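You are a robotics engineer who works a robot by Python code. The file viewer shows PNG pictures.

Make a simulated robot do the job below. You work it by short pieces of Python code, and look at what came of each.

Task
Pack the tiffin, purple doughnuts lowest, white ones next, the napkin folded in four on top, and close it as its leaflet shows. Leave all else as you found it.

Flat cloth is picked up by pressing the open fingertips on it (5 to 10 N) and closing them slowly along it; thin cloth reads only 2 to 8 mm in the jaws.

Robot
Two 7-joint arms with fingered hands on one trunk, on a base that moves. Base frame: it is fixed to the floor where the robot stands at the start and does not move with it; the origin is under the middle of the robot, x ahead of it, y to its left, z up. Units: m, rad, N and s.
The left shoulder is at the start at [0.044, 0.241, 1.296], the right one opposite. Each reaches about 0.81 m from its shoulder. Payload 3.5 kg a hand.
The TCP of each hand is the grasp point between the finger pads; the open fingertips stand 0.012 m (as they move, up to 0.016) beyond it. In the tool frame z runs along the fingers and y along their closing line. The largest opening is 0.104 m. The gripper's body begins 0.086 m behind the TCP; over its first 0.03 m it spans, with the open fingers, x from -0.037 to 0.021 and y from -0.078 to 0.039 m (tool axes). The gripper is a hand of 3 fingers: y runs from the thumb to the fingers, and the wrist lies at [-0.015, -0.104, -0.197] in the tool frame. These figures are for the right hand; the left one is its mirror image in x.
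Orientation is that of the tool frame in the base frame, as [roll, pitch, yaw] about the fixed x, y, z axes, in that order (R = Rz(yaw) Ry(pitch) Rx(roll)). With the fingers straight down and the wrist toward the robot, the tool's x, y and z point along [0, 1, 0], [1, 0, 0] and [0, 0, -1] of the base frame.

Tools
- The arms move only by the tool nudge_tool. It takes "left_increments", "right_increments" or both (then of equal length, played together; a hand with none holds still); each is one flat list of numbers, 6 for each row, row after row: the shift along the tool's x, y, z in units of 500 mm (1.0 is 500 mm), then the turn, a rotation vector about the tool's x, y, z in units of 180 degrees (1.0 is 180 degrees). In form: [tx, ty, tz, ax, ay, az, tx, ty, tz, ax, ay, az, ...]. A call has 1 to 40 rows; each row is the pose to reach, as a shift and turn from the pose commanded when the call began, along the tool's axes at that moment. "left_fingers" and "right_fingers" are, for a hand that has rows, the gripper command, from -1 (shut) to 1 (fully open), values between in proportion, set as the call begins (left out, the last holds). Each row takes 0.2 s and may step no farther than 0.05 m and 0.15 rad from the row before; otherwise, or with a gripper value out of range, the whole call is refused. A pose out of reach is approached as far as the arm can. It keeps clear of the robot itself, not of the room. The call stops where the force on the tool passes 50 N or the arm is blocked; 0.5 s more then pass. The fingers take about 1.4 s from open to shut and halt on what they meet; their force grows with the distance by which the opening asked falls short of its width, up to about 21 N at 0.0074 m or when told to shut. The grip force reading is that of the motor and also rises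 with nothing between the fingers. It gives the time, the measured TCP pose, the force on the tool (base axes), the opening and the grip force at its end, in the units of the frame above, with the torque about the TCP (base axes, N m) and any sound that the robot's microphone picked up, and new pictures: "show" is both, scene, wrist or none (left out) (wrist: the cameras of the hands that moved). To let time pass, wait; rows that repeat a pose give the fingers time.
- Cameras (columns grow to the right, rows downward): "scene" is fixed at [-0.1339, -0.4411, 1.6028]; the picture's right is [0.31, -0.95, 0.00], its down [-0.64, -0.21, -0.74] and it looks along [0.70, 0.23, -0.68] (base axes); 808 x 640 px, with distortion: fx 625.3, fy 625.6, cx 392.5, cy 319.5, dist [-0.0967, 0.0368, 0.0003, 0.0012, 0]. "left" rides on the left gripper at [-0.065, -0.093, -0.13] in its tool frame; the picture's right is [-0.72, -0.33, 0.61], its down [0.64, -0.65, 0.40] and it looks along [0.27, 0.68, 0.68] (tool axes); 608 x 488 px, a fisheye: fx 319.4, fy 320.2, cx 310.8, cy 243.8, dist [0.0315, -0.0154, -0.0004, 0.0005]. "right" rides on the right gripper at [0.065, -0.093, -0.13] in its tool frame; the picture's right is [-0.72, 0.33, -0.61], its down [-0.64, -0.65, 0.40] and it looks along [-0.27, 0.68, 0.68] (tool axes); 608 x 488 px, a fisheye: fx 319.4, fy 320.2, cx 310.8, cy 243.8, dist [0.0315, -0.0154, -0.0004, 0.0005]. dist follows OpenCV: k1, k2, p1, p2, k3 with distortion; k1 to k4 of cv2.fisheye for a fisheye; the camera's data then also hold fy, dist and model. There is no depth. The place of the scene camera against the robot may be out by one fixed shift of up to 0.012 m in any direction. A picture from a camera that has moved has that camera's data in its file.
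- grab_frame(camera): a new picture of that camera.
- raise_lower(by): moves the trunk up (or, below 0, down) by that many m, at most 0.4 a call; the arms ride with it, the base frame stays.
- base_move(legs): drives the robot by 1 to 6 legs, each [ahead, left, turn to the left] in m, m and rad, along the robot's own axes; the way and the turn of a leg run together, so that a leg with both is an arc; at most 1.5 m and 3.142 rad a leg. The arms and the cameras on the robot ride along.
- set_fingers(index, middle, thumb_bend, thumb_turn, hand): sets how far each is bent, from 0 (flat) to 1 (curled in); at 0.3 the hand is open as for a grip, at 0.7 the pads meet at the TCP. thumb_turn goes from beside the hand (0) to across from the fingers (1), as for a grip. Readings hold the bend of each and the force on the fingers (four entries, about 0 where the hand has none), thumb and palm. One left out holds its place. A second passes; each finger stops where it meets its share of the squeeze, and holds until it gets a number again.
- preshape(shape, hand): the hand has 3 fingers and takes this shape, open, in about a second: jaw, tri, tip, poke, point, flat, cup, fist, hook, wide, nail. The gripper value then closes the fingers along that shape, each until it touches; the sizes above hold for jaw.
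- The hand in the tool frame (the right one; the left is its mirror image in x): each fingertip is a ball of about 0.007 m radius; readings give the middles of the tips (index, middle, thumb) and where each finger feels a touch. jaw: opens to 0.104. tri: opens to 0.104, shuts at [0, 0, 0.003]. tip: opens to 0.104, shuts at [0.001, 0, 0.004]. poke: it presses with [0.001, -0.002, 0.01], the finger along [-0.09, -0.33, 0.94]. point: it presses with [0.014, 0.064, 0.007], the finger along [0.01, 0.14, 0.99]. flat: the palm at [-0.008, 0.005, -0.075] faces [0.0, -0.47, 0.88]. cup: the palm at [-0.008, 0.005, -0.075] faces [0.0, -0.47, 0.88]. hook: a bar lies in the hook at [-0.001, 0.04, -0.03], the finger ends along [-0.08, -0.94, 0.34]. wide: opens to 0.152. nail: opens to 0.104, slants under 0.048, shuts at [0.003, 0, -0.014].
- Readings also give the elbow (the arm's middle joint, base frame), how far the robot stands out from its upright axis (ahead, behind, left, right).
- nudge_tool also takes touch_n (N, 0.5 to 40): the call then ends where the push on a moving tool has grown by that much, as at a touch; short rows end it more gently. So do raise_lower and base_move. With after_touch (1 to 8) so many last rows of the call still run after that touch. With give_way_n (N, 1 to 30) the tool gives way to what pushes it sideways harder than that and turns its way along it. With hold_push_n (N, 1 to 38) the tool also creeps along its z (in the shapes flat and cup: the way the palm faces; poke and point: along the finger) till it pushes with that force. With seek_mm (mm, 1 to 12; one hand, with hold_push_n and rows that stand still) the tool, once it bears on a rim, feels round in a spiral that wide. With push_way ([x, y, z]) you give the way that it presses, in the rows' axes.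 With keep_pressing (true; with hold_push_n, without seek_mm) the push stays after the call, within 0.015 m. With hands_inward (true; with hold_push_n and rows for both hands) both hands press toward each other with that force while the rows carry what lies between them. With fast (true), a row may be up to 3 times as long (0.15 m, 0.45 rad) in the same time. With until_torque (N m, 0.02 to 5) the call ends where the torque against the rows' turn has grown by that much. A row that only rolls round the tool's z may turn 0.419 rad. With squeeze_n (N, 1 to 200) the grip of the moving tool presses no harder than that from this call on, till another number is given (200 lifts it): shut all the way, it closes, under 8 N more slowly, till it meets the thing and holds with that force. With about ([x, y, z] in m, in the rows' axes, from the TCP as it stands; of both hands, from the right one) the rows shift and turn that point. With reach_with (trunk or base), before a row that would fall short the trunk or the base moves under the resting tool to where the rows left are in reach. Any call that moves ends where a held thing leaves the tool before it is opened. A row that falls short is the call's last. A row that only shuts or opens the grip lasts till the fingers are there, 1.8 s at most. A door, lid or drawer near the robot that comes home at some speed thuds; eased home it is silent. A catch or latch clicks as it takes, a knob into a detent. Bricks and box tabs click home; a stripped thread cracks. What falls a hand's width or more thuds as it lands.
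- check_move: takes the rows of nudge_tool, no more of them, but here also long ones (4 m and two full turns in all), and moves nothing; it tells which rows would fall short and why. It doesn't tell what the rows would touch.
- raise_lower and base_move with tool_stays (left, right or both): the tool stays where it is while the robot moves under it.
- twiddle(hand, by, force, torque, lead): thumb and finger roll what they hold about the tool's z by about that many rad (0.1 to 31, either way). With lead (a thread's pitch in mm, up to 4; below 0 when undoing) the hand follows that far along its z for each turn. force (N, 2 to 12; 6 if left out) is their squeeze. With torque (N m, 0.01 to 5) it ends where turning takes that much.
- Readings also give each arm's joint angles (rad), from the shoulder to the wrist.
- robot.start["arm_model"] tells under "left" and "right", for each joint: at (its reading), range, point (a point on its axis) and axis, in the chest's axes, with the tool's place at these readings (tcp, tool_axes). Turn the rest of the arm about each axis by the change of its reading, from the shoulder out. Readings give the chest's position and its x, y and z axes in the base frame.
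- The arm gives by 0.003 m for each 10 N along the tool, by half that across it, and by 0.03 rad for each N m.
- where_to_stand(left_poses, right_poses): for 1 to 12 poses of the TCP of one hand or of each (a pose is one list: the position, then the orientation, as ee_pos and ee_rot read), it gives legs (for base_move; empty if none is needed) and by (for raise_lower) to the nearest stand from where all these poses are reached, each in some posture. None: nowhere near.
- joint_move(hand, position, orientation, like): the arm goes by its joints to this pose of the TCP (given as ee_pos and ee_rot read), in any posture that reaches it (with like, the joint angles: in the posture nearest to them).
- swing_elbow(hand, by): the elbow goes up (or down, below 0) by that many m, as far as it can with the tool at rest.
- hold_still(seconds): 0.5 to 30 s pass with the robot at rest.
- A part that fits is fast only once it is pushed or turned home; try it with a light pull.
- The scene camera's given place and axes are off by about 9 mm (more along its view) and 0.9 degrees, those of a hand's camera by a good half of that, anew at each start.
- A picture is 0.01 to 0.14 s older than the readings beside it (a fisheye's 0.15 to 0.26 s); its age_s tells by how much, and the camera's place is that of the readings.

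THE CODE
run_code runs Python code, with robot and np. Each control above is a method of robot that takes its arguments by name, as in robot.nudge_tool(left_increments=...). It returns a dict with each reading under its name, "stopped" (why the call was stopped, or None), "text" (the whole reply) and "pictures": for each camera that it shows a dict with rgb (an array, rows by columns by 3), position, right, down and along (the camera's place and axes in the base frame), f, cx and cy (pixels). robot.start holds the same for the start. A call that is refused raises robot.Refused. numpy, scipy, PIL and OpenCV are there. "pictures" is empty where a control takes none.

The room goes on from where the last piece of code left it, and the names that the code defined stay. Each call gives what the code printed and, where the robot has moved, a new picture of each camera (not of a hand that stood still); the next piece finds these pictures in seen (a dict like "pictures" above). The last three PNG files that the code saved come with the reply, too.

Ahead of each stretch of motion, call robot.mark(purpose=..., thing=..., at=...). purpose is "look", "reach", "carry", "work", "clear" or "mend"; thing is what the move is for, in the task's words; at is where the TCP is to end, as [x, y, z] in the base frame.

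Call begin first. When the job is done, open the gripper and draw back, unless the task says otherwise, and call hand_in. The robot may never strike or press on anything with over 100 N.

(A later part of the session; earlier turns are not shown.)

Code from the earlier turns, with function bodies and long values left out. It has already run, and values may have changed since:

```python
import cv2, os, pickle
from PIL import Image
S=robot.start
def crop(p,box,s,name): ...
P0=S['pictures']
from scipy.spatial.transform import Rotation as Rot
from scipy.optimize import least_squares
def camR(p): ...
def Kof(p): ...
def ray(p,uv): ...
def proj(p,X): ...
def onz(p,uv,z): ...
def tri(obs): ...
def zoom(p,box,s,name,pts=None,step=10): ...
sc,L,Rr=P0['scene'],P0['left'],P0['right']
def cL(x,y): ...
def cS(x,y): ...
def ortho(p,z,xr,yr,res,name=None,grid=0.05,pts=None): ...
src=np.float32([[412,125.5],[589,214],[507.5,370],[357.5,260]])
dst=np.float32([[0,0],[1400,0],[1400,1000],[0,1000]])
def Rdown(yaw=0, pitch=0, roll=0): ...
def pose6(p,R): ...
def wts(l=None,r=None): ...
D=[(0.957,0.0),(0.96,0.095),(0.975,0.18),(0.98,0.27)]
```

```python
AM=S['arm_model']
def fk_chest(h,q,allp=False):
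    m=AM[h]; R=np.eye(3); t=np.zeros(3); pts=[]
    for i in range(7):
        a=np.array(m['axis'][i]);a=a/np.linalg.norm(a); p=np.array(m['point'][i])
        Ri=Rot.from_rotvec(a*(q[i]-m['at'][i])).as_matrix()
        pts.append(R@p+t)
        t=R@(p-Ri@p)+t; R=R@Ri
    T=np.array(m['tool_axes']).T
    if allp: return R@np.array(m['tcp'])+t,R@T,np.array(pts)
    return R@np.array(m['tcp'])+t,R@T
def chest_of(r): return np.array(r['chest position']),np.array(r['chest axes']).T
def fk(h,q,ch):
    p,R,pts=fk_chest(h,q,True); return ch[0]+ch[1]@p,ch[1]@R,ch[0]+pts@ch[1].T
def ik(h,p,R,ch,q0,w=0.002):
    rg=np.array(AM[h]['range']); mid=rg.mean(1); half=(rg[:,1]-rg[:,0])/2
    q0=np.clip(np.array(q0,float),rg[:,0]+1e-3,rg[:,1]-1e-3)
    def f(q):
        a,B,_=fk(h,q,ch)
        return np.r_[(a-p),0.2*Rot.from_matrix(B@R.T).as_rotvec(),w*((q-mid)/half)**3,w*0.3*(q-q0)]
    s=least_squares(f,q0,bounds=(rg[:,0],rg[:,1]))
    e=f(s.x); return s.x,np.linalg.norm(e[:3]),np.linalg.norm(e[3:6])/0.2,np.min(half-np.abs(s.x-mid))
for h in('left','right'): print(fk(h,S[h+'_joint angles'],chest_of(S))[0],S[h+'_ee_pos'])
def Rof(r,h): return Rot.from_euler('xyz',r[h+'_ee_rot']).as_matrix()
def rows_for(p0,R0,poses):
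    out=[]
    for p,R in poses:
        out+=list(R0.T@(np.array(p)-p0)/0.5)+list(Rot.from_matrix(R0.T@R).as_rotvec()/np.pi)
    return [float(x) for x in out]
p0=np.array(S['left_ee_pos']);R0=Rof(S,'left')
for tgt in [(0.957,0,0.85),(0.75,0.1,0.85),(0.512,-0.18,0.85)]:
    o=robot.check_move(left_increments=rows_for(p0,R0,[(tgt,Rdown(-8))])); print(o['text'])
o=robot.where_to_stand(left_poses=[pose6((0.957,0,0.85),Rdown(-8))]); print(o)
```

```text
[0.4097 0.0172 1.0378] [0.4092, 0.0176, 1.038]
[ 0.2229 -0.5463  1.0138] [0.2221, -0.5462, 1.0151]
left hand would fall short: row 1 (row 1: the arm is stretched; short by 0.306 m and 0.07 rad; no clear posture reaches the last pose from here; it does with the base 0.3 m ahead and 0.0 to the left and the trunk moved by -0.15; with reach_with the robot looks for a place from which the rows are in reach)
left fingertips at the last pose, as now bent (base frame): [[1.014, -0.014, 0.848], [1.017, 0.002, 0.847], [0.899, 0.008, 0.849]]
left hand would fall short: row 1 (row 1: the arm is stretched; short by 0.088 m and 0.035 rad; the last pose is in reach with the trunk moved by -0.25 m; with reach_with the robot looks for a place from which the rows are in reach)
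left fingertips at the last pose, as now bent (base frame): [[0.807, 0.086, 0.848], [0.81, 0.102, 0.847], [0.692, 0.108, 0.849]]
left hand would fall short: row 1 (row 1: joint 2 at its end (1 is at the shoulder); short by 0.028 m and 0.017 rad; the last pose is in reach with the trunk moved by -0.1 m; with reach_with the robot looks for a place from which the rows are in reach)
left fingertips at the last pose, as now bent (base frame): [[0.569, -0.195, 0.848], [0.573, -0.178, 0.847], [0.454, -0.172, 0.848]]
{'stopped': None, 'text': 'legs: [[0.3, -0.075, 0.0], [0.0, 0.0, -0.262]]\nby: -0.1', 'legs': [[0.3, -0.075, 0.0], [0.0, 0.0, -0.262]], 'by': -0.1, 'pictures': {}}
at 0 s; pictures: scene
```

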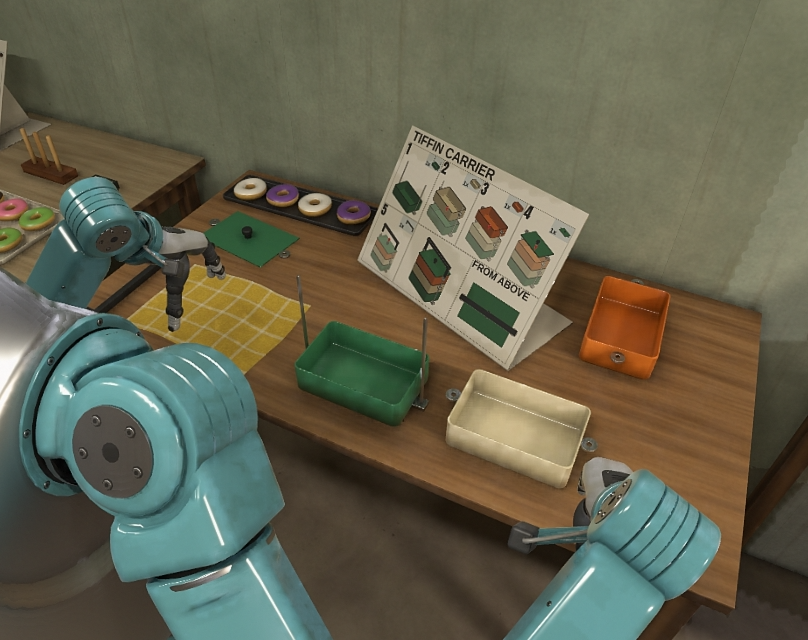

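```python
TH=np.radians(-8.6); nv=np.array([np.cos(TH),np.sin(TH),0]); uv_=np.array([-np.sin(TH),np.cos(TH),0])
def samp(p,W,shape):
    uv=proj(p,W).astype(np.float32)
    return cv2.remap(p['rgb'],uv[:,0].reshape(shape),uv[:,1].reshape(shape),cv2.INTER_CUBIC)
def wallim(p,d,ur=(0.15,0.55),zr=(0.88,1.2),res=0.002):
    U,Z=np.meshgrid(np.arange(ur[1],ur[0],-res),np.arange(zr[1],zr[0],-res))
    W=d*nv+U.ravel()[:,None]*uv_+Z.ravel()[:,None]*np.array([0,0,1.])
    return samp(p,W,U.shape)
def hp(im):
    g=im.astype(np.float32).mean(2); return cv2.GaussianBlur(g,(0,0),1.5)-cv2.GaussianBlur(g,(0,0),8)
for d in np.arange(0.98,1.2,0.015):
    a=hp(wallim(sc,d,(0.12,0.42),(0.9,1.15)));b=hp(wallim(L,d,(0.12,0.42),(0.9,1.15)))
    a=np.clip(a,-3,3);b=np.clip(b,-3,3)
    print(round(d,3),round(float((a*b).sum()/np.sqrt((a*a).sum()*(b*b).sum())),3),end='; ')
print()
print('back edge',onz(sc,(762,312),0.826)@nv,onz(sc,(250,171),0.83)@nv,'front',onz(sc,(737,606),0.826)@nv)
print('doughnuts',[ (onz(sc,cS(*q),0.853).round(3), (onz(sc,cS(*q),0.853)@nv).round(3)) for q in[(922,172),(787,147),(674,114),(561,90)]])
ortho(sc,0.88,(0.38,0.62),(-0.6,-0.04),0.0004,'a.png',grid=0.02)
ortho(L,0.88,(0.40,0.62),(-0.36,-0.04),0.0004,'b.png',grid=0.02)
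zoom(sc,(0,230,330,640),2.5,'c.png')
```

```text
0.98 -0.063; 0.995 0.027; 1.01 0.224; 1.025 0.428; 1.04 0.503; 1.055 0.393; 1.07 0.182; 1.085 0.009; 1.1 -0.055; 1.115 -0.092; 1.13 -0.155; 1.145 -0.134; 1.16 -0.091; 1.175 -0.037; 1.19 -0.016; 
back edge 1.0260474599075045 1.0188946107107835 front 0.40697290217069804
doughnuts [(array([0.96 , 0.005, 0.853]), np.float64(0.949)), (array([0.962, 0.098, 0.853]), np.float64(0.937)), (array([0.977, 0.185, 0.853]), np.float64(0.939)), (array([0.983, 0.272, 0.853]), np.float64(0.931))]
at 0 s; pictures: a.png, b.png, c.png
```

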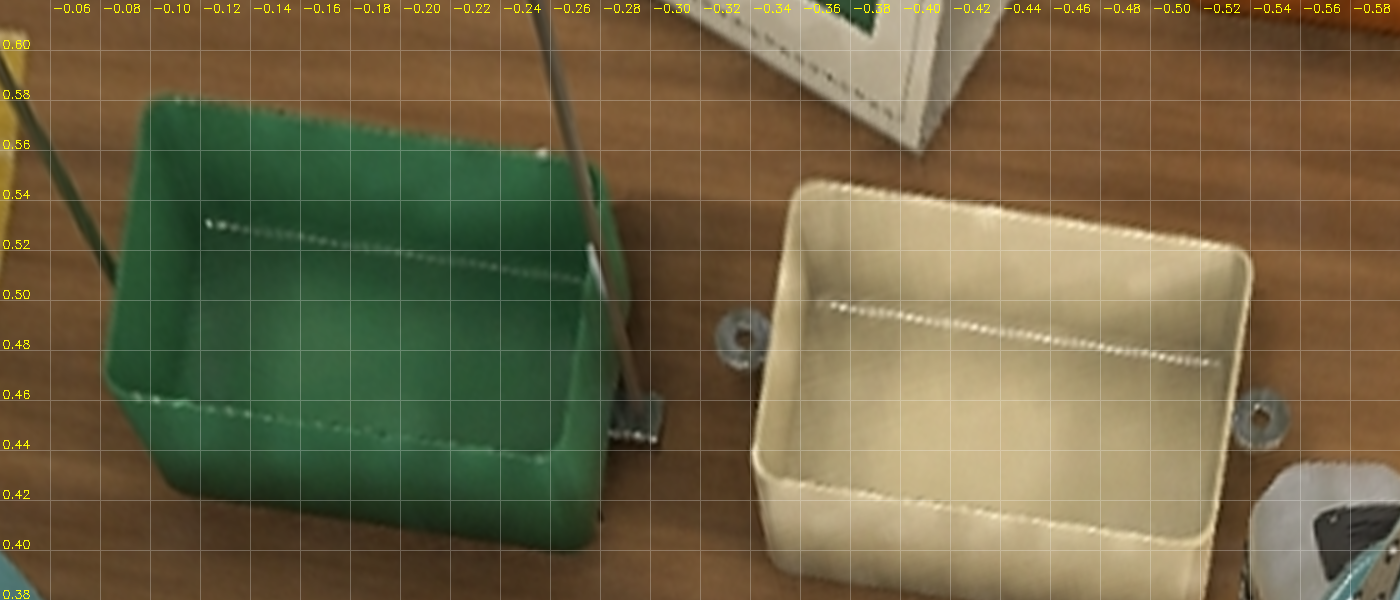

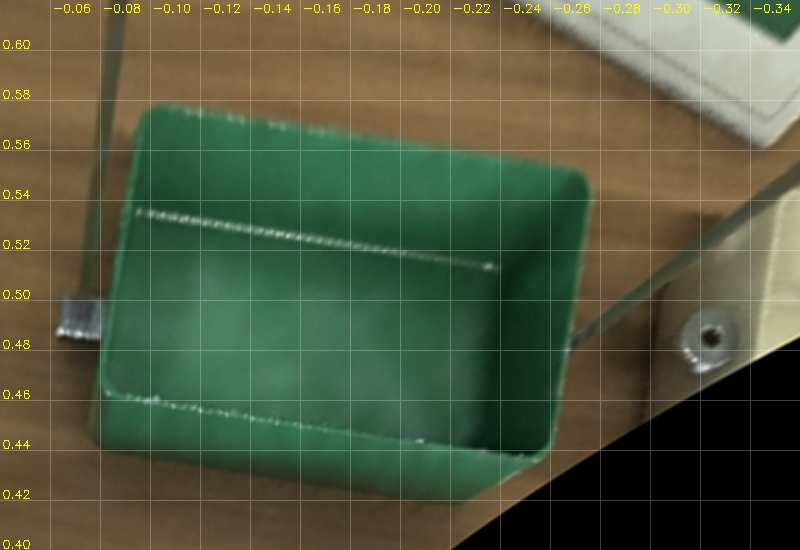

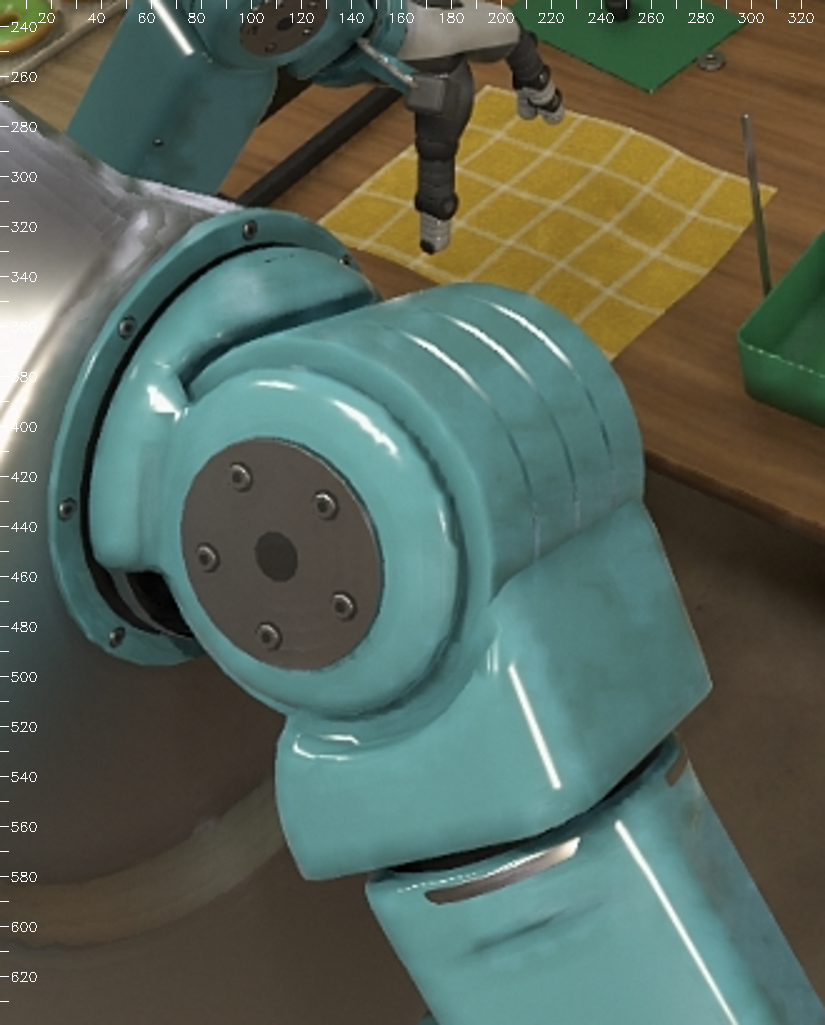

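```python
import time
def chest_at(x,y,hd,dz,bow=0.066):
    Rz=Rot.from_euler('z',hd,degrees=True).as_matrix()
    return np.array([x,y,0])+Rz@np.array([0.0215,0,1.2967+dz]), Rz@Rot.from_euler('y',bow).as_matrix()
# fast FK / IK
_AX={h:np.array(AM[h]['axis'])/np.linalg.norm(AM[h]['axis'],axis=1)[:,None] for h in AM}
_PT={h:np.array(AM[h]['point']) for h in AM}; _RG={h:np.array(AM[h]['range']) for h in AM}
def _rot(a,t):
    K=np.array([[0,-a[2],a[1]],[a[2],0,-a[0]],[-a[1],a[0],0]]); return np.eye(3)+np.sin(t)*K+(1-np.cos(t))*K@K
def fkj(h,q,ch):
    R=ch[1].copy(); t=ch[0].copy(); P=[];A=[]
    for i in range(7):
        p=_PT[h][i]; Ri=_rot(_AX[h][i],q[i]-AM[h]['at'][i])
        P.append(R@p+t);A.append(R@_AX[h][i]); t=R@(p-Ri@p)+t; R=R@Ri
    return R@np.array(AM[h]['tcp'])+t,R@np.array(AM[h]['tool_axes']).T,np.array(P),np.array(A)
def ik2(h,p,R,ch,q0,it=40,k=0.1):
    q=np.array(q0,float); rg=_RG[h]; mid=rg.mean(1); half=(rg[:,1]-rg[:,0])/2
    for n in range(it):
        a,B,P,A=fkj(h,q,ch)
        e=np.r_[p-a,0.25*cv2.Rodrigues(R@B.T)[0].ravel()]
        J=np.vstack([np.cross(A,a-P).T,0.25*A.T])
        Ji=J.T@np.linalg.inv(J@J.T+1e-4*np.eye(6))
        g=-k*((q-mid)/half)**5*(n<it-5)
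        dq=Ji@e+(np.eye(7)-Ji@J)@g
        dq*=min(1,0.3/(np.abs(dq).max()+1e-9)); q=np.clip(q+dq,rg[:,0],rg[:,1])
    a,B,P,A=fkj(h,q,ch)
    return q,np.linalg.norm(p-a),np.min(half-np.abs(q-mid)),P
LP=[('p1',(0.96,0.005,0.848),Rdown(-25)),('w2',(0.983,0.272,0.848),Rdown(-8)),('via',(0.66,-0.05,0.96),Rdown(-40)),('gR',(0.506,-0.218,0.85),Rdown(-46)),('gL',(0.518,-0.14,0.85),Rdown(-46,0,0)),('cUp',(0.506,-0.218,0.98),Rdown(-46))]
RP=[('cream',(0.48,-0.446,0.86),Rdown(-8.6)),('top',(0.512,-0.18,1.05),Rdown(-8.6)),('down',(0.512,-0.18,0.91),Rdown(-8.6))]
def evalstand(x,y,hd,dz,LP=LP,RP=RP):
    ch=chest_at(x,y,hd,dz); print('stand',x,y,hd,dz,'edge',round(0.407-np.array([x,y,0])@nv,3))
    for h,PP in(('left',LP),('right',RP)):
        q=S[h+'_joint angles']
        for n,p,R in PP:
            q,e,m,P=ik2(h,np.array(p),R,ch,q); print('  ',h[0],n,'err %.3f margin %.2f'%(e,m),'elbow',P[3].round(2),q.round(2))
evalstand(0.16,0.06,-45,-0.1); evalstand(0.17,0.08,-40,-0.05); evalstand(0.17,0.05,-35,-0.12)
```

```text
stand 0.16 0.06 -45 -0.1 edge 0.258
   l p1 err 0.000 margin 0.82 elbow [0.61 0.17 1.03] [ 0.85  0.57 -0.04  0.86  0.42 -1.06  0.02]
   l w2 err 0.000 margin 0.81 elbow [0.6  0.31 1.05] [ 0.49  0.93  0.26  0.84  0.69 -1.   -0.07]
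   l via err 0.000 margin 0.21 elbow [0.61 0.28 1.04] [ 0.58  0.93 -0.47  2.3   0.68 -1.66  0.89]
   l gR err 0.000 margin 0.36 elbow [0.55 0.12 0.97] [ 0.74  0.33 -1.09  1.95  0.18 -1.65  1.11]
   l gL err 0.000 margin 0.30 elbow [0.58 0.19 0.99] [ 0.68  0.59 -1.12  2.22  0.22 -1.65  1.19]
   l cUp err 0.000 margin 0.23 elbow [0.62 0.07 1.12] [ 1.33  0.42 -1.31  2.08  0.72 -1.77  1.43]
   r cream err 0.000 margin 0.71 elbow [ 0.12 -0.35  1.  ] [ 0.82  0.31 -0.58  1.35  0.73 -1.23 -0.16]
   r top err 0.000 margin 0.37 elbow [ 0.22 -0.35  1.13] [ 1.38  0.12 -1.14  1.86  0.88 -1.63  0.88]
   r down err 0.000 margin 0.60 elbow [ 0.19 -0.36  1.07] [ 1.2   0.2  -1.41  1.83  0.65 -1.35  0.95]
stand 0.17 0.08 -40 -0.05 edge 0.251
   l p1 err 0.000 margin 0.37 elbow [0.62 0.16 1.12] [ 1.06  0.39 -0.18  0.4   0.39 -0.77 -0.04]
   l w2 err 0.000 margin 0.65 elbow [0.61 0.31 1.09] [ 0.68  0.79  0.05  0.68  0.63 -0.86 -0.07]
   l via err 0.000 margin 0.36 elbow [0.57 0.28 1.03] [ 0.53  0.63 -0.52  2.16  0.43 -1.64  0.72]
   l gR err 0.000 margin 0.52 elbow [0.49 0.14 0.99] [ 0.61  0.12 -1.03  1.69  0.01 -1.48  0.95]
   l gL err 0.000 margin 0.49 elbow [0.51 0.21 0.99] [ 0.5   0.35 -1.01  1.98  0.03 -1.52  0.96]
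   l cUp err 0.000 margin 0.21 elbow [0.56 0.1  1.06] [ 0.95  0.15 -1.09  1.89  0.32 -1.8   1.08]
   r cream err 0.000 margin 0.78 elbow [ 0.12 -0.32  1.03] [ 0.67  0.37 -0.43  1.34  0.71 -1.15 -0.26]
   r top err 0.000 margin 0.29 elbow [ 0.22 -0.34  1.11] [ 1.1   0.23 -1.    2.    0.68 -1.71  0.77]
   r down err 0.000 margin 0.63 elbow [ 0.18 -0.33  1.06] [ 0.91  0.32 -1.24  1.88  0.46 -1.36  0.81]
stand 0.17 0.05 -35 -0.12 edge 0.246
   l p1 err 0.000 margin 0.61 elbow [0.61 0.17 1.05] [ 1.08  0.38 -0.18  0.64  0.37 -1.01 -0.03]
   l w2 err 0.000 margin 0.72 elbow [0.6  0.3  1.04] [ 0.83  0.78  0.04  0.75  0.57 -1.04 -0.11]
   l via err 0.000 margin 0.28 elbow [0.6  0.27 1.02] [ 0.82  0.72 -0.65  2.2   0.68 -1.72  0.81]
   l gR err 0.000 margin 0.38 elbow [0.55 0.12 0.98] [ 0.89  0.19 -1.23  1.87  0.28 -1.63  1.12]
   l gL err 0.000 margin 0.36 elbow [0.58 0.19 0.99] [ 0.9   0.46 -1.29  2.15  0.34 -1.63  1.22]
   l cUp err 0.000 margin 0.34 elbow [0.61 0.09 1.14] [ 1.49  0.24 -1.42  1.97  0.83 -1.66  1.43]
   r cream err 0.000 margin 0.70 elbow [ 0.11 -0.39  0.97] [ 0.65  0.57 -0.45  1.68  0.76 -1.31  0.01]
   r top err 0.000 margin 0.34 elbow [ 0.26 -0.4   1.15] [ 1.51  0.34 -1.19  2.06  1.01 -1.67  1.11]
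   r down err 0.000 margin 0.45 elbow [ 0.24 -0.4   1.09] [ 1.32  0.4  -1.49  2.07  0.7  -1.42  1.2 ]
at 0 s; pictures: none, as the robot has not moved
```

```python
from scipy.interpolate import splprep, splev
from scipy.spatial.transform import Slerp
cur=dict(S); PICS=[]
def keep(p,cam,tag):
    p=dict(p); p['cam']=cam; p['tag']=tag; p['base']=cur['robot x, y, heading']; p['chest']=cur['chest position']
    if cam!='scene': p['tp']=np.array(cur[cam+'_ee_pos']); p['tR']=Rof(cur,cam); p['tips']=np.array(cur[cam+'_fingertips'])
    PICS.append(p); return p
for c in('scene','left','right'): keep(P0[c],c,'start')
def snap(cam,tag=''):
    o=robot.grab_frame(camera=cam); return keep(o['pictures'][cam],cam,tag)
def upd(o):
    for k,v in o.items():
        if k!='pictures': cur[k]=v
    return o
def tcp(h): return np.array(cur[h+'_ee_pos']),Rof(cur,h)
def ypr(R):
    M=R@np.array([[0,1,0],[1,0,0],[0,0,-1.]]); a=Rot.from_matrix(M).as_euler('ZYX',degrees=True); return np.array([a[0],-a[1],a[2]]).round(2)
def rep(h):
    p,R=tcp(h)
    print(h,'t=%.1f'%cur['time'],'stop:',cur['stopped'],'| p',p,'ypr',ypr(R),'F',cur[h+'_contact_force'],'M',cur[h+'_moment'],'gap',cur[h+'_finger_gap'],'grip',cur[h+'_grip_force'],'ff',cur[h+'_finger forces'],'elbow',cur[h+'_elbow'],'q',np.round(cur[h+'_joint angles'],2))
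    ex=[l for l in cur['text'].split('\n') if not any(l.startswith(k) for k in('left_','right_','time','trunk travel','robot x','stands out','chest '))]
    if ex: print('   ',ex)
def dense(p0,R0,wps,blend=0.04):
    # polyline with rounded corners -> dense samples of (p,R)
    Ps=[np.array(p0,float)]+[np.array(w[0],float) for w in wps]; Rs=[R0]
    for w in wps: Rs.append(w[1] if w[1] is not None else Rs[-1])
    seg=[max(np.linalg.norm(Ps[i+1]-Ps[i]),0.33*Rot.from_matrix(Rs[i].T@Rs[i+1]).magnitude(),1e-5) for i in range(len(wps))]
    s=np.r_[0,np.cumsum(seg)]; sl=Slerp(s,Rot.from_matrix(Rs)); Ps=np.array(Ps)
    lin=lambda t:(np.array([np.interp(t,s,Ps[:,k]) for k in range(3)]),sl(np.clip(t,0,s[-1])))
    out=[]
    for t in np.linspace(0,s[-1],400):
        p,r=lin(t)
        for i in range(1,len(s)-1):
            b=min(wps[i-1][2] if len(wps[i-1])>2 else blend,seg[i-1]/2,seg[i]/2)
            if b>1e-4 and abs(t-s[i])<b:
                a=(t-s[i]+b)/(2*b); p1,r1=lin(s[i]-b+a*b); p2,r2=lin(s[i]+a*b)
                p=p1*(1-a)+p2*a; r=r1*Rot.from_rotvec((r1.inv()*r2).as_rotvec()*a)
        out.append((p,r))
    return out
def plan(h,wps,v=0.045,n=None,blend=0.04,start=None,ease=(2,2.5)):
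    p0,R0=start or tcp(h); d=dense(p0,R0,wps,blend)
    P=np.array([x[0] for x in d]); RR=Rot.concatenate([x[1] for x in d])
    ds=np.maximum(np.linalg.norm(np.diff(P,axis=0),axis=1),0.33*(RR[:-1].inv()*RR[1:]).magnitude())+1e-9; s=np.r_[0,np.cumsum(ds)]
    def prof(n):
        i=np.arange(n)+.5; return np.minimum(1,np.minimum((i+.3)/ease[0],(n-i+.1)/ease[1]))
    if n is None:
        n=1
        while s[-1]*prof(n).max()/prof(n).sum()>v: n+=1
    w=prof(n); t=np.minimum(np.cumsum(w)/w.sum()*s[-1],s[-1]); sl=Slerp(s,RR)
    return [(np.array([np.interp(x,s,P[:,k]) for k in range(3)]),sl(x).as_matrix()) for x in t]
def fing(gap): return float(np.clip(gap/0.104*2-1,-1,1))
def go(h,wps,f=None,v=0.045,blend=0.04,check=True,hold=0,quiet=False,n=None,**kw):
    ps=plan(h,wps,v,n=n,blend=blend); ps+= [ps[-1]]*hold; a={h+'_increments':rows_for(*tcp(h),ps)}
    if check:
        t=robot.check_move(**a)['text']
        if 'fall short' in t: print('CHECK:',t); raise RuntimeError('falls short')
    if f is not None: a[h+'_fingers']=f
    o=upd(robot.nudge_tool(**a,**kw))
    if not quiet: rep(h)
    return o
def chk(h,wps,v=0.045,blend=0.04):
    ps=plan(h,wps,v,blend=blend); t=robot.check_move(**{h+'_increments':rows_for(*tcp(h),ps)})['text']; print(len(ps),t.split('\n')[0])
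robot.mark(purpose='reach',thing='purple doughnut',at=[0.48,0.40,1.07])
go('left',[((0.48,0.40,1.07),Rdown(17))])
pl=snap('left','out'); ps_=snap('scene','out')
```

```text
left t=2.7 stop: None | p [0.4792 0.4002 1.0703] ypr [17.14 -0.02 -0.29] F [1.2, 0.3, -0.7] M [0.01, -0.02, 0.01] gap 0.1035 grip 0.1 ff [0.0, 0.1, 0.0, 0.0, 0.0, 0.0] elbow [0.1831, 0.3811, 1.067] q [ 0.5   0.47  0.19  2.    0.33 -1.85  0.23]
    ["left joints allow a turn about the tool's z of: [3.316, -0.524]"]
at 3 s; pictures: scene, left
```

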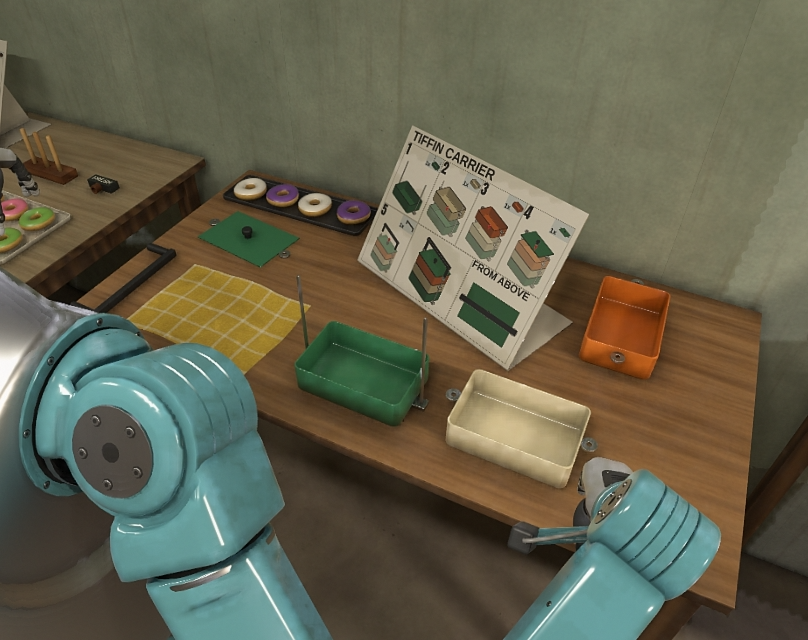

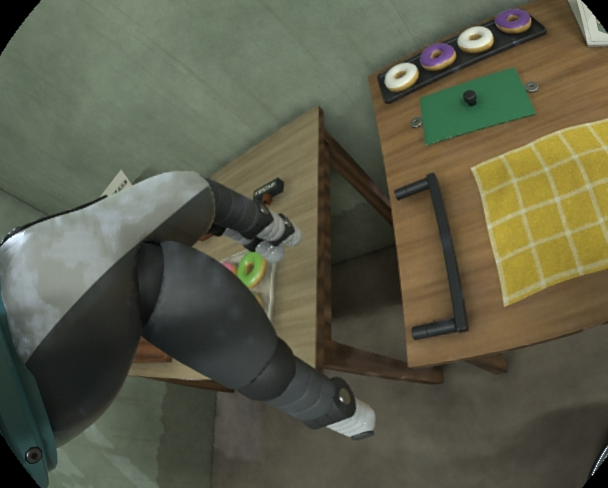

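```python
zoom(pl,(370,0,608,370),3.2,'a.png')
zoom(ps_,(0,100,320,340),4,'b.png')
ortho(pl,0.83,(0.42,1.06),(-0.1,0.45),0.0006,'c.png')
```

```text
at 3 s; pictures: a.png, b.png, c.png
```

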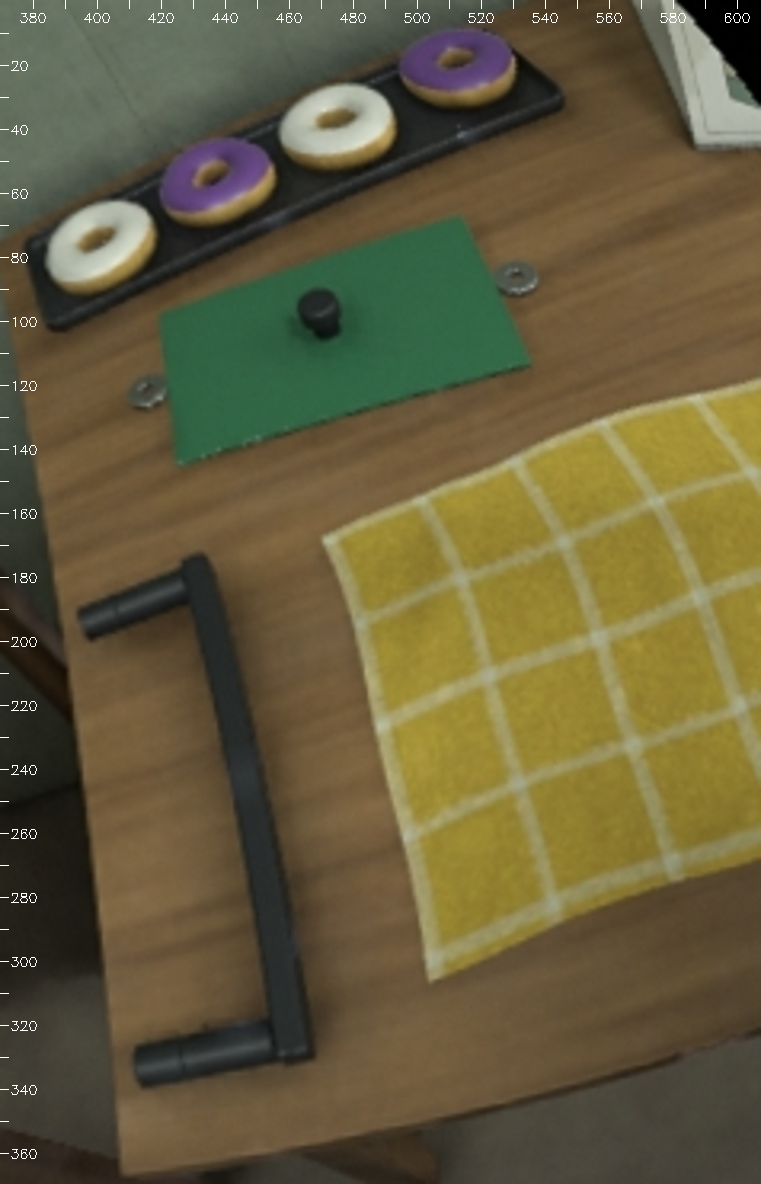

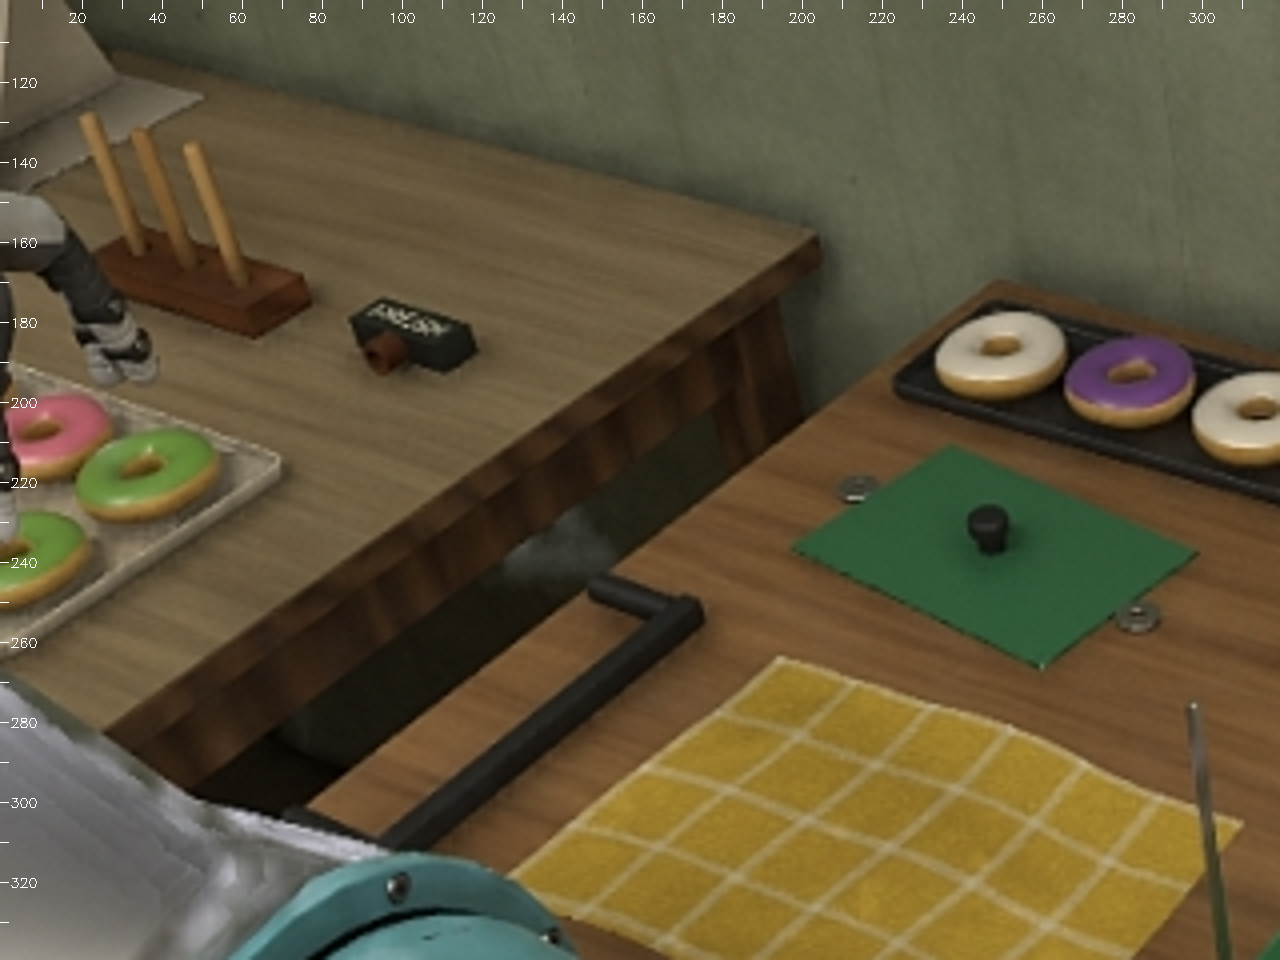

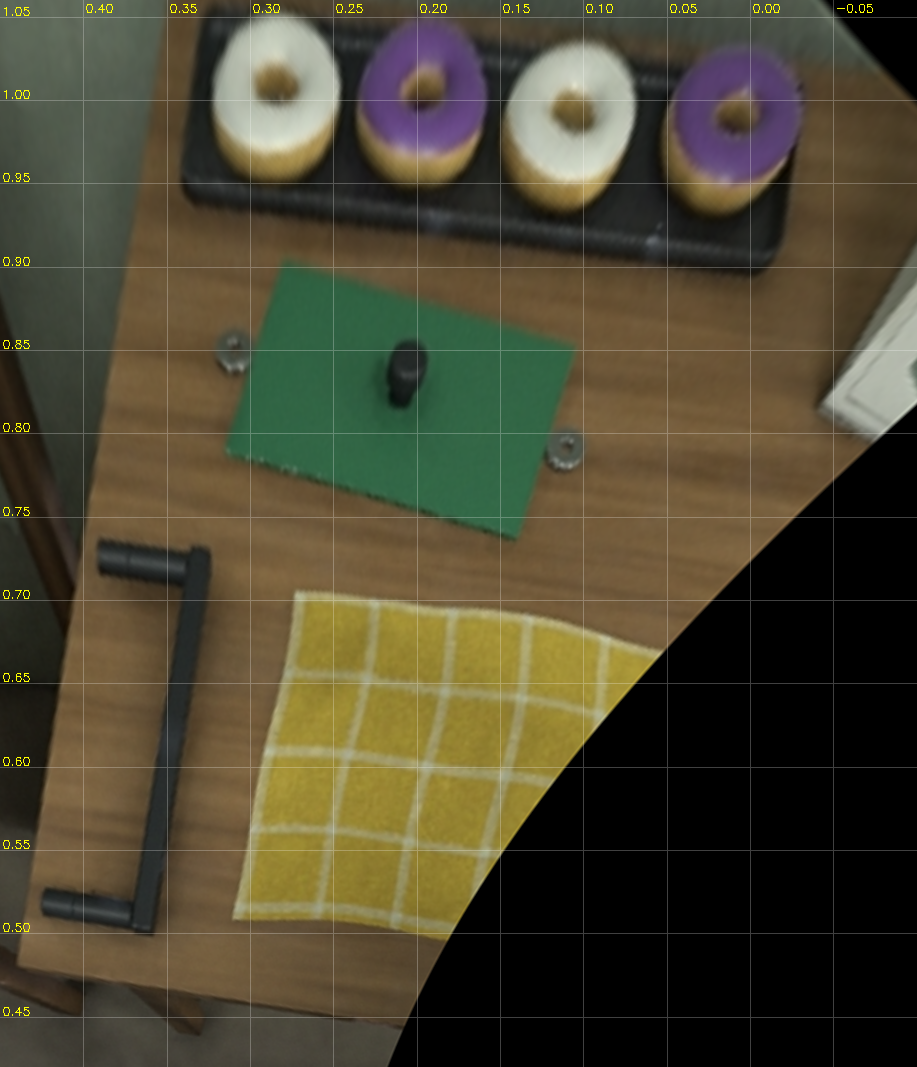

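```python
def leg_to(x,y,hd):
    bx,by,bh=cur['robot x, y, heading']; th=np.radians(hd)-bh
    d=np.array([[np.cos(bh),np.sin(bh)],[-np.sin(bh),np.cos(bh)]])@np.array([x-bx,y-by])
    if abs(th)<1e-4: return [float(d[0]),float(d[1]),0.0]
    s=np.sin(th)/th;c=(1-np.cos(th))/th; a=np.linalg.solve([[s,-c],[c,s]],d); return [float(a[0]),float(a[1]),float(th)]
robot.mark(purpose='reach',thing='purple doughnut',at=[0.78,0.05,0.99])
upd(robot.raise_lower(by=-0.08,tool_stays='right')); rep('left'); print(cur['chest position'],cur['chest axes'],cur['stands out'])
upd(robot.base_move(legs=[leg_to(0.16,0.07,-42)],tool_stays='right')); print(cur['text'])
pl=snap('left','A0'); pr=snap('right','A0'); ps_=snap('scene','A0'); print({k:v for k,v in ps_.items() if k!='rgb'})
```

```text
left t=4.5 stop: None | p [0.48   0.3993 0.9904] ypr [17.14  0.09 -0.23] F [1.2, -0.5, 0.3] M [-0.02, 0.0, 0.0] gap 0.1035 grip 0.0 ff [0.1, 0.0, 0.0, 0.1, 0.0, 0.1] elbow [0.1815, 0.3966, 0.9868] q [ 0.49  0.53  0.18  2.07  0.4  -1.86  0.3 ]
[0.043, 0.0006, 1.2175] [[0.993, 0.0, -0.1182], [0.0, 1.0, 0.0], [0.1182, 0.0, 0.993]] [0.552, 0.24, 0.463, 0.606]
time: 10.8
left_ee_pos: [0.7837, 0.0492, 0.9902]
left_ee_rot: [-3.141, 0.003, 1.138]
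left_contact_force: [0.0, -0.1, 0.4]
left_moment: [-0.02, 0.01, -0.01]
left_finger_gap: 0.1035
left_grip_force: 0.1
left_shape: jaw
left_bend: [0.3, 0.3, 0.3, 0.97]
left_finger forces: [0.0, 0.0, 0.1, 0.1, 0.0, 0.1]
left_fingertips: [[-0.0068, 0.0576, 0.0032], [0.0101, 0.059, 0.0042], [0.0004, -0.0587, 0.0015]]
left_joint angles: [0.49, 0.532, 0.187, 2.072, 0.4, -1.855, 0.3]
left_elbow: [0.5625, 0.2474, 0.9865]
right_ee_pos: [0.2266, -0.5486, 1.0151]
right_ee_rot: [3.141, 0.004, 1.572]
right_contact_force: [0.1, 0.3, -0.1]
right_moment: [0.02, 0.05, -0.04]
right_finger_gap: 0.1037
right_grip_force: 0.0
right_shape: jaw
right_bend: [0.3, 0.3, 0.3, 0.97]
right_finger forces: [0.0, 0.0, 0.0, 0.0, 0.1, 0.1]
right_fingertips: [[0.0064, 0.0583, 0.0029], [-0.0106, 0.0589, 0.0036], [0.0002, -0.0591, 0.0021]]
right_joint angles: [-0.34, 1.829, 0.244, 1.737, 2.19, -0.773, -0.726]
right_elbow: [-0.0995, -0.4083, 1.2789]
trunk travel left (down, up): [-0.311, 0.443]
robot x, y, heading: [0.1634, 0.0711, -0.725]
stands out: [0.552, 0.24, 0.463, 0.595]
chest position: [0.1923, 0.0417, 1.2165]
chest axes: [[0.74, -0.6621, -0.1185], [0.6668, 0.7452, 0.0002], [0.0882, -0.0792, 0.9929]]
{'position': array([-0.1339, -0.4411,  1.6028]), 'right': array([ 0.3076, -0.9515,  0.    ]), 'down': array([-0.6435, -0.208 , -0.7366]), 'along': array([ 0.7009,  0.2266, -0.6763]), 'f': 625.3, 'cx': 392.5, 'cy': 319.5, 'fy': 625.6, 'dist': array([-0.0967,  0.0368,  0.0003,  0.0012,  0.    ]), 'model': 'radial', 'age_s': 0.09, 'cam': 'scene', 'tag': 'A0', 'base': [0.1634, 0.0711, -0.725], 'chest': [0.1923, 0.0417, 1.2165]}
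at 11 s; pictures: scene, right, left
```

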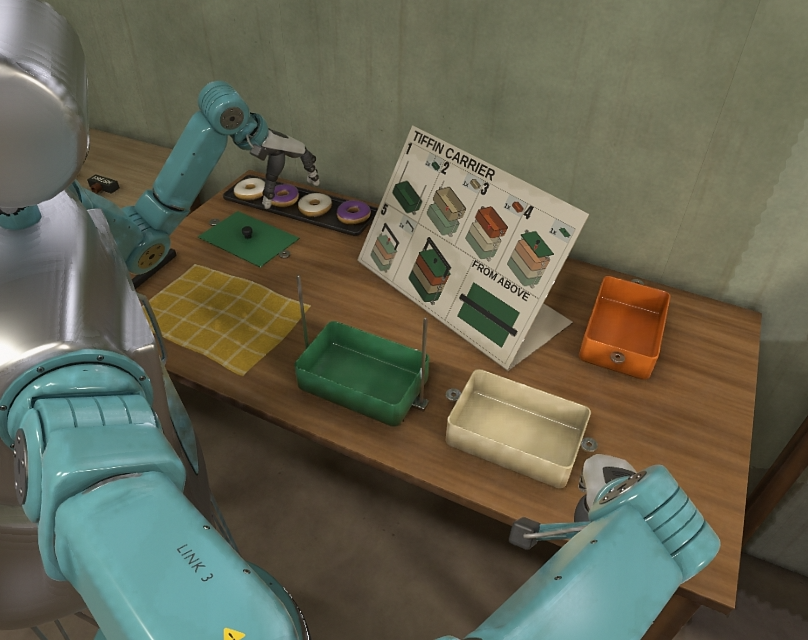

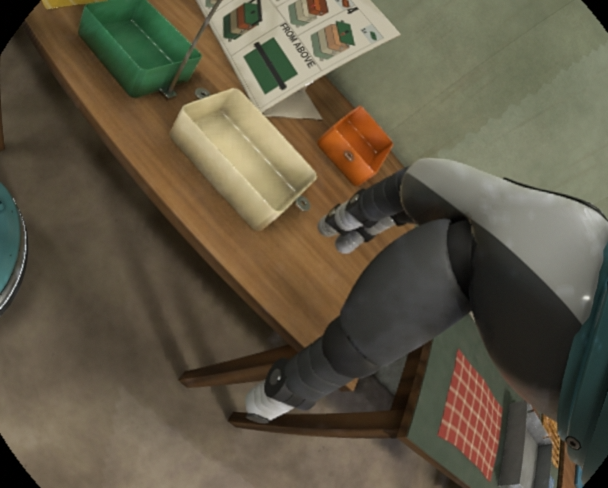

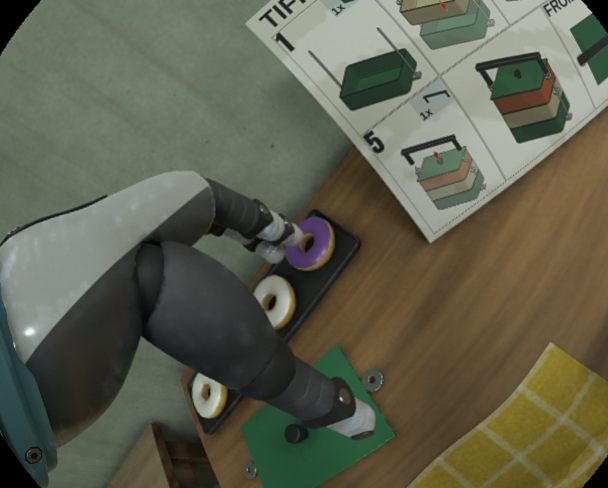

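```python
for i,p in enumerate(PICS): print(i,p['cam'],p['tag'])
CAL={'scene':np.zeros(6),'left':np.zeros(6),'right':np.zeros(6)}
def calp(p,cal=None,extra=None):
    c=(cal or CAL)[p['cam']]; R=camR(p); q=dict(p)
    pos=p['position']+R@c[:3]; R2=R@cv2.Rodrigues(c[3:].astype(float))[0]
    if extra is not None:
        dR=cv2.Rodrigues(extra[3:].astype(float))[0]; pos=p['tp']+dR@(pos-p['tp'])+extra[:3]; R2=dR@R2
    q['position']=pos; q['right'],q['down'],q['along']=R2.T; return q
def patch(p,X,a,b,half,res):
    g=np.arange(-half,half+1)*res; A,B=np.meshgrid(g,g); W=X+A.ravel()[:,None]*a+B.ravel()[:,None]*b
    uv=proj(p,W).astype(np.float32); H,Wd=p['rgb'].shape[:2]
    if uv[:,0].min()<1 or uv[:,1].min()<1 or uv[:,0].max()>Wd-2 or uv[:,1].max()>H-2: return None
    if ((X-p['position'])@p['along'])<0.03: return None
    im=cv2.remap(p['rgb'],uv[:,0].reshape(A.shape),uv[:,1].reshape(A.shape),cv2.INTER_CUBIC).astype(np.float32)
    return cv2.GaussianBlur(im,(0,0),1.6)-cv2.GaussianBlur(im,(0,0),9)
def match(pr,p,X,a,b,half=22,srch=16,res=0.0008,thr=0.85):
    T=patch(pr,X,a,b,half+srch,res); I=patch(p,X,a,b,half+srch,res)
    if T is None or I is None: return None
    T=T[srch:-srch,srch:-srch]; m=cv2.matchTemplate(I,T,cv2.TM_CCOEFF_NORMED); j,i=np.unravel_index(m.argmax(),m.shape)
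    if m[j,i]<thr or i in(0,m.shape[1]-1) or j in(0,m.shape[0]-1): return None
    Hs=np.array([[m[j,i+1]-2*m[j,i]+m[j,i-1],(m[j+1,i+1]-m[j+1,i-1]-m[j-1,i+1]+m[j-1,i-1])/4],[0,m[j+1,i]-2*m[j,i]+m[j-1,i]]]);Hs[1,0]=Hs[0,1]
    ev=np.linalg.eigvalsh(-Hs)
    if ev[0]<0.008 or ev[0]/ev[1]<0.15: return None
    d=-np.linalg.solve(Hs,[(m[j,i+1]-m[j,i-1])/2,(m[j+1,i]-m[j-1,i])/2])
    return proj(p,X+(i+d[0]-srch)*res*a+(j+d[1]-srch)*res*b)
bl=np.array([0.8111,-0.0603,0.8303]);br=np.array([0.6151,-0.4098,0.826]);tl=np.array([0.9396,-0.1345,1.0756])
la=(br-bl)/np.linalg.norm(br-bl); lb=tl-bl; lb-=la*(lb@la); lb/=np.linalg.norm(lb)
FEAT=[]
for s in np.arange(0.0,0.41,0.025):
    for t in np.arange(0.0,0.29,0.025): FEAT.append(dict(X=bl+s*la+t*lb,a=la,b=lb,k='leaf'))
for x in np.arange(0.45,0.92,0.025):
    for y in np.arange(-0.05,0.33,0.025): FEAT.append(dict(X=np.array([x,y,0.832]),a=nv,b=uv_,k='tab'))
REF=5
print(PICS[7]['cam'])
def add_matches(i,kinds=('leaf','tab'),ref=7):
    n=0; pr=calp(PICS[ref]); p=calp(PICS[i])
    for f in FEAT:
        if f['k'] not in kinds: continue
        if 'obs' not in f: f['obs']={ref:proj(pr,f['X'])}; f['X0']=f['X'].copy()
        X=f['X']; u=match(pr,p,X,f['a'],f['b'])
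        if u is not None:
            # shift so that it belongs to the reference observation
            f['obs'][i]=u; n+=1
    return n
for i in(1,2,3,5,6): print(i,add_matches(i))
```

```text
0 scene start
1 left start
2 right start
3 left out
4 scene out
5 left A0
6 right A0
7 scene A0
scene
1 121
2 32
3 1
5 1
6 37
at 11 s; pictures: none, as the robot has not moved
```

```python
from scipy.sparse import lil_matrix
MAN=[dict(obs={7:np.array(cS(728,408)),1:np.array(cL(387,458))},k='rodL'),dict(obs={7:np.array(cS(1173,555)),1:np.array(cL(1033,14))},k='rodR'),
 dict(obs={7:np.array((453.2,393.6)),1:np.array(cL(1173,319)),2:np.array((203.2,92.5))},k='eyeL'),dict(obs={7:np.array((588.5,443.5)),2:np.array((303,202.2))},k='eyeR'),
 dict(obs={7:np.array((617.2,356.2)),2:np.array((348.3,155.2))},k='eyeO')]
EXTRA={}
def bundle(verbose=True,sp=0.0007,sr=0.002):
    F=[f for f in FEAT+MAN if 'obs' in f and len(f['obs'])>=2]
    ids=sorted({i for f in F for i in f['obs']}); hid=[i for i in ids if PICS[i]['cam']!='scene']
    X0=np.array([tri([(calp(PICS[i]),u) for i,u in f['obs'].items()])[0] for f in F])
    ob={i:([k for k,f in enumerate(F) if i in f['obs']],np.array([f['obs'][i] for f in F if i in f['obs']])) for i in ids}
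    cams=['scene','left','right']; nh=len(hid); n0=18+6*nh
    pri=np.r_[[.005,.005,.008],[.009]*3,[.003]*3,[.005]*3,[.003]*3,[.005]*3,np.tile([sp]*3+[sr]*3,nh)]
    def res(x):
        cal={c:x[6*k:6*k+6] for k,c in enumerate(cams)}; X=x[n0:].reshape(-1,3); r=[x[:n0]/pri]
        for i in ids:
            e=x[18+6*hid.index(i):24+6*hid.index(i)] if i in hid else None
            r.append((proj(calp(PICS[i],cal,e),X[ob[i][0]])-ob[i][1]).ravel()/0.4)
        return np.concatenate(r)
    x0=np.r_[np.concatenate([CAL[c] for c in cams]),np.zeros(6*nh),X0.ravel()]
    m=len(res(x0)); Sp=lil_matrix((m,len(x0)),dtype=int); Sp[np.arange(n0),np.arange(n0)]=1; r=n0
    for i in ids:
        n=len(ob[i][0]); k=cams.index(PICS[i]['cam']); Sp[r:r+2*n,6*k:6*k+6]=1
        if i in hid: Sp[r:r+2*n,18+6*hid.index(i):24+6*hid.index(i)]=1
        for j,f in enumerate(ob[i][0]): Sp[r+2*j:r+2*j+2,n0+3*f:n0+3*f+3]=1
        r+=2*n
    from scipy.optimize._numdiff import approx_derivative, group_columns
    import scipy.sparse as sps, scipy.sparse.linalg as spl
    Sp=Sp.tocsr(); grp=group_columns(Sp); x=x0
    for it in range(10):
        r_=res(x); J=approx_derivative(res,x,method='2-point',abs_step=1e-6,sparsity=(Sp,grp))
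        w=1/(1+(r_/1.5)**2) if it>1 else np.ones(m); w[:n0]=1
        H=(J.T@sps.diags(w)@J).tocsc(); x=x-spl.spsolve(H,J.T@(w*r_))
    for k,c in enumerate(cams): CAL[c]=x[6*k:6*k+6].copy()
    for k,i in enumerate(hid): EXTRA[i]=x[18+6*k:24+6*k].copy()
    for f,X in zip(F,x[n0:].reshape(-1,3)): f['Xb']=X
    r_=res(x); r=n0
    if verbose:
        E=np.zeros((len(x),18));E[:18]=np.eye(18); sd=np.sqrt(np.diag(spl.splu(H).solve(E)[:18]))
        for k,c in enumerate(cams): print(c,CAL[c],'sd',sd[6*k:6*k+6])
        for i in ids:
            n=len(ob[i][0]); print(i,PICS[i]['cam'],PICS[i]['tag'],n,'med px %.2f'%(np.median(np.abs(r_[r:r+2*n]))*.4),EXTRA.get(i,'')); r+=2*n
    return F
F=bundle()
for f in MAN: print(f['k'],f['Xb'])
T=np.array([f['Xb'] for f in F if f['k']=='tab']); print(len(T),np.percentile(T[:,2],[5,25,50,75,95]))
```

```text
scene [ 0.0023 -0.0007 -0.0066 -0.0034  0.0034 -0.0028] sd [0.0032 0.003  0.0049 0.0029 0.0032 0.0028]
left [ 0.0008 -0.0012  0.0011 -0.003  -0.0041 -0.0024] sd [0.0023 0.0023 0.0024 0.0036 0.0033 0.0028]
right [-0.002  -0.0008 -0.0012 -0.0017  0.0018  0.0031] sd [0.0024 0.0025 0.0023 0.0035 0.0038 0.003 ]
1 left start 124 med px 0.02 [ 0.0001 -0.0001  0.      0.0003 -0.0003  0.0009]
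2 right start 35 med px 0.04 [-0.      0.0003  0.     -0.0021 -0.0001  0.0007]
3 left out 1 med px 0.02 [-0.      0.     -0.      0.      0.0002 -0.    ]
5 left A0 1 med px 0.01 [ 0. -0. -0. -0. -0. -0.]
6 right A0 37 med px 0.04 [-0.     -0.0002 -0.      0.002  -0.0001 -0.0014]
7 scene A0 157 med px 0.03 
rodL [ 0.5357 -0.0758  1.0022]
rodR [ 0.5017 -0.2893  1.0045]
eyeL [ 0.5001 -0.3422  0.86  ]
eyeR [ 0.4684 -0.5553  0.8595]
eyeO [ 0.6742 -0.5865  0.8512]
70 [0.8088 0.8101 0.8111 0.8123 0.817 ]
at 11 s; pictures: none, as the robot has not moved
```

```python
def fitplane(P):
    c=np.median(P,0); w=np.ones(len(P))
    for _ in range(10):
        c=(P*w[:,None]).sum(0)/w.sum(); n=np.linalg.svd((P-c)*w[:,None])[2][2]; d=(P-c)@n; w=1/(1+(d/0.0015)**2)
    return c,n
def rematch(ids,zt,thr=0.7):
    global la,lb
    c,n=fitplane(np.array([f['Xb'] for f in FEAT if f['k']=='leaf' and 'Xb' in f]))
    la=la-n*(la@n);la/=np.linalg.norm(la); lb=lb-n*(lb@n);lb/=np.linalg.norm(lb)
    pr=calp(PICS[7]); cnt={i:0 for i in ids}
    for f in FEAT:
        d=ray(pr,f['obs'][7]); o=pr['position']
        if f['k']=='leaf': f['X']=o+d*((c-o)@n)/(d@n); f['a'],f['b']=la,lb
        else: f['X']=o+d*(zt-o[2])/d[2]
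        for i in ids:
            f['obs'].pop(i,None)
            u=match(pr,calp(PICS[i]),f['X'],f['a'],f['b'],thr=thr)
            if u is not None: f['obs'][i]=u; cnt[i]+=1
    print(cnt)
rematch([1,2,3,5,6],0.815)
F=bundle()
rematch([1,2,3,5,6],np.median([f['Xb'][2] for f in F if f['k']=='tab']))
F=bundle()
for f in MAN: print(f['k'],f['Xb'])
T=np.array([f['Xb'] for f in F if f['k']=='tab']); print(len(T),np.percentile(T[:,2],[5,25,50,75,95]),fitplane(T))
```

```text
{1: 130, 2: 52, 3: 47, 5: 61, 6: 51}
scene [ 0.0037 -0.0006 -0.0182 -0.0017  0.0066 -0.0053] sd [0.0025 0.0025 0.0027 0.0021 0.0023 0.0022]
left [ 0.0008 -0.0025  0.0037 -0.0028 -0.0071 -0.0044] sd [0.002  0.0019 0.002  0.0023 0.0025 0.0022]
right [ 0.0011  0.0027 -0.0007 -0.004   0.0061  0.0031] sd [0.002  0.0019 0.0021 0.0031 0.0029 0.0026]
1 left start 133 med px 0.03 [ 0.0006  0.0002  0.0001 -0.0005 -0.0006  0.0004]
2 right start 55 med px 0.04 [-0.      0.0001  0.0001 -0.0027 -0.0002  0.0007]
3 left out 47 med px 0.02 [ 0.0001 -0.     -0.      0.0008 -0.0003 -0.0001]
5 left A0 61 med px 0.02 [-0.0006  0.     -0.0001  0.0006  0.0005  0.0011]
6 right A0 51 med px 0.03 [-0.0001 -0.0003 -0.0001  0.0024 -0.0002 -0.0016]
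7 scene A0 206 med px 0.03 
{1: 134, 2: 51, 3: 54, 5: 64, 6: 51}
scene [ 0.0038  0.     -0.019  -0.0011  0.0066 -0.0055] sd [0.0024 0.0024 0.0027 0.0021 0.0022 0.0022]
left [ 0.0009 -0.0021  0.0037 -0.0021 -0.0076 -0.0048] sd [0.0019 0.0019 0.002  0.0023 0.0025 0.0022]
right [ 0.0015  0.003  -0.0011 -0.0043  0.0059  0.0032] sd [0.002  0.0019 0.0021 0.003  0.0029 0.0026]
1 left start 137 med px 0.02 [ 0.0006  0.0002  0.     -0.0005 -0.0002  0.0005]
2 right start 54 med px 0.04 [ 0.      0.0001 -0.0001 -0.0031 -0.0005  0.0008]
3 left out 54 med px 0.02 [ 0.0002 -0.0001  0.      0.001  -0.0002 -0.0012]
5 left A0 64 med px 0.02 [-0.0006  0.0001 -0.0002  0.0002 -0.      0.002 ]
6 right A0 51 med px 0.03 [-0.0001 -0.0003  0.0001  0.0028  0.0002 -0.0018]
7 scene A0 209 med px 0.02 
rodL [ 0.5426 -0.0753  0.9991]
rodR [ 0.5088 -0.2928  1.0011]
eyeL [ 0.5079 -0.3469  0.8537]
eyeR [ 0.4755 -0.5648  0.8535]
eyeO [ 0.686  -0.5971  0.8457]
117 [0.8013 0.8019 0.8023 0.8027 0.8054] (array([0.6589, 0.1244, 0.8023]), array([ 0.0014, -0.0017, -1.    ]))
at 11 s; pictures: none, as the robot has not moved
```

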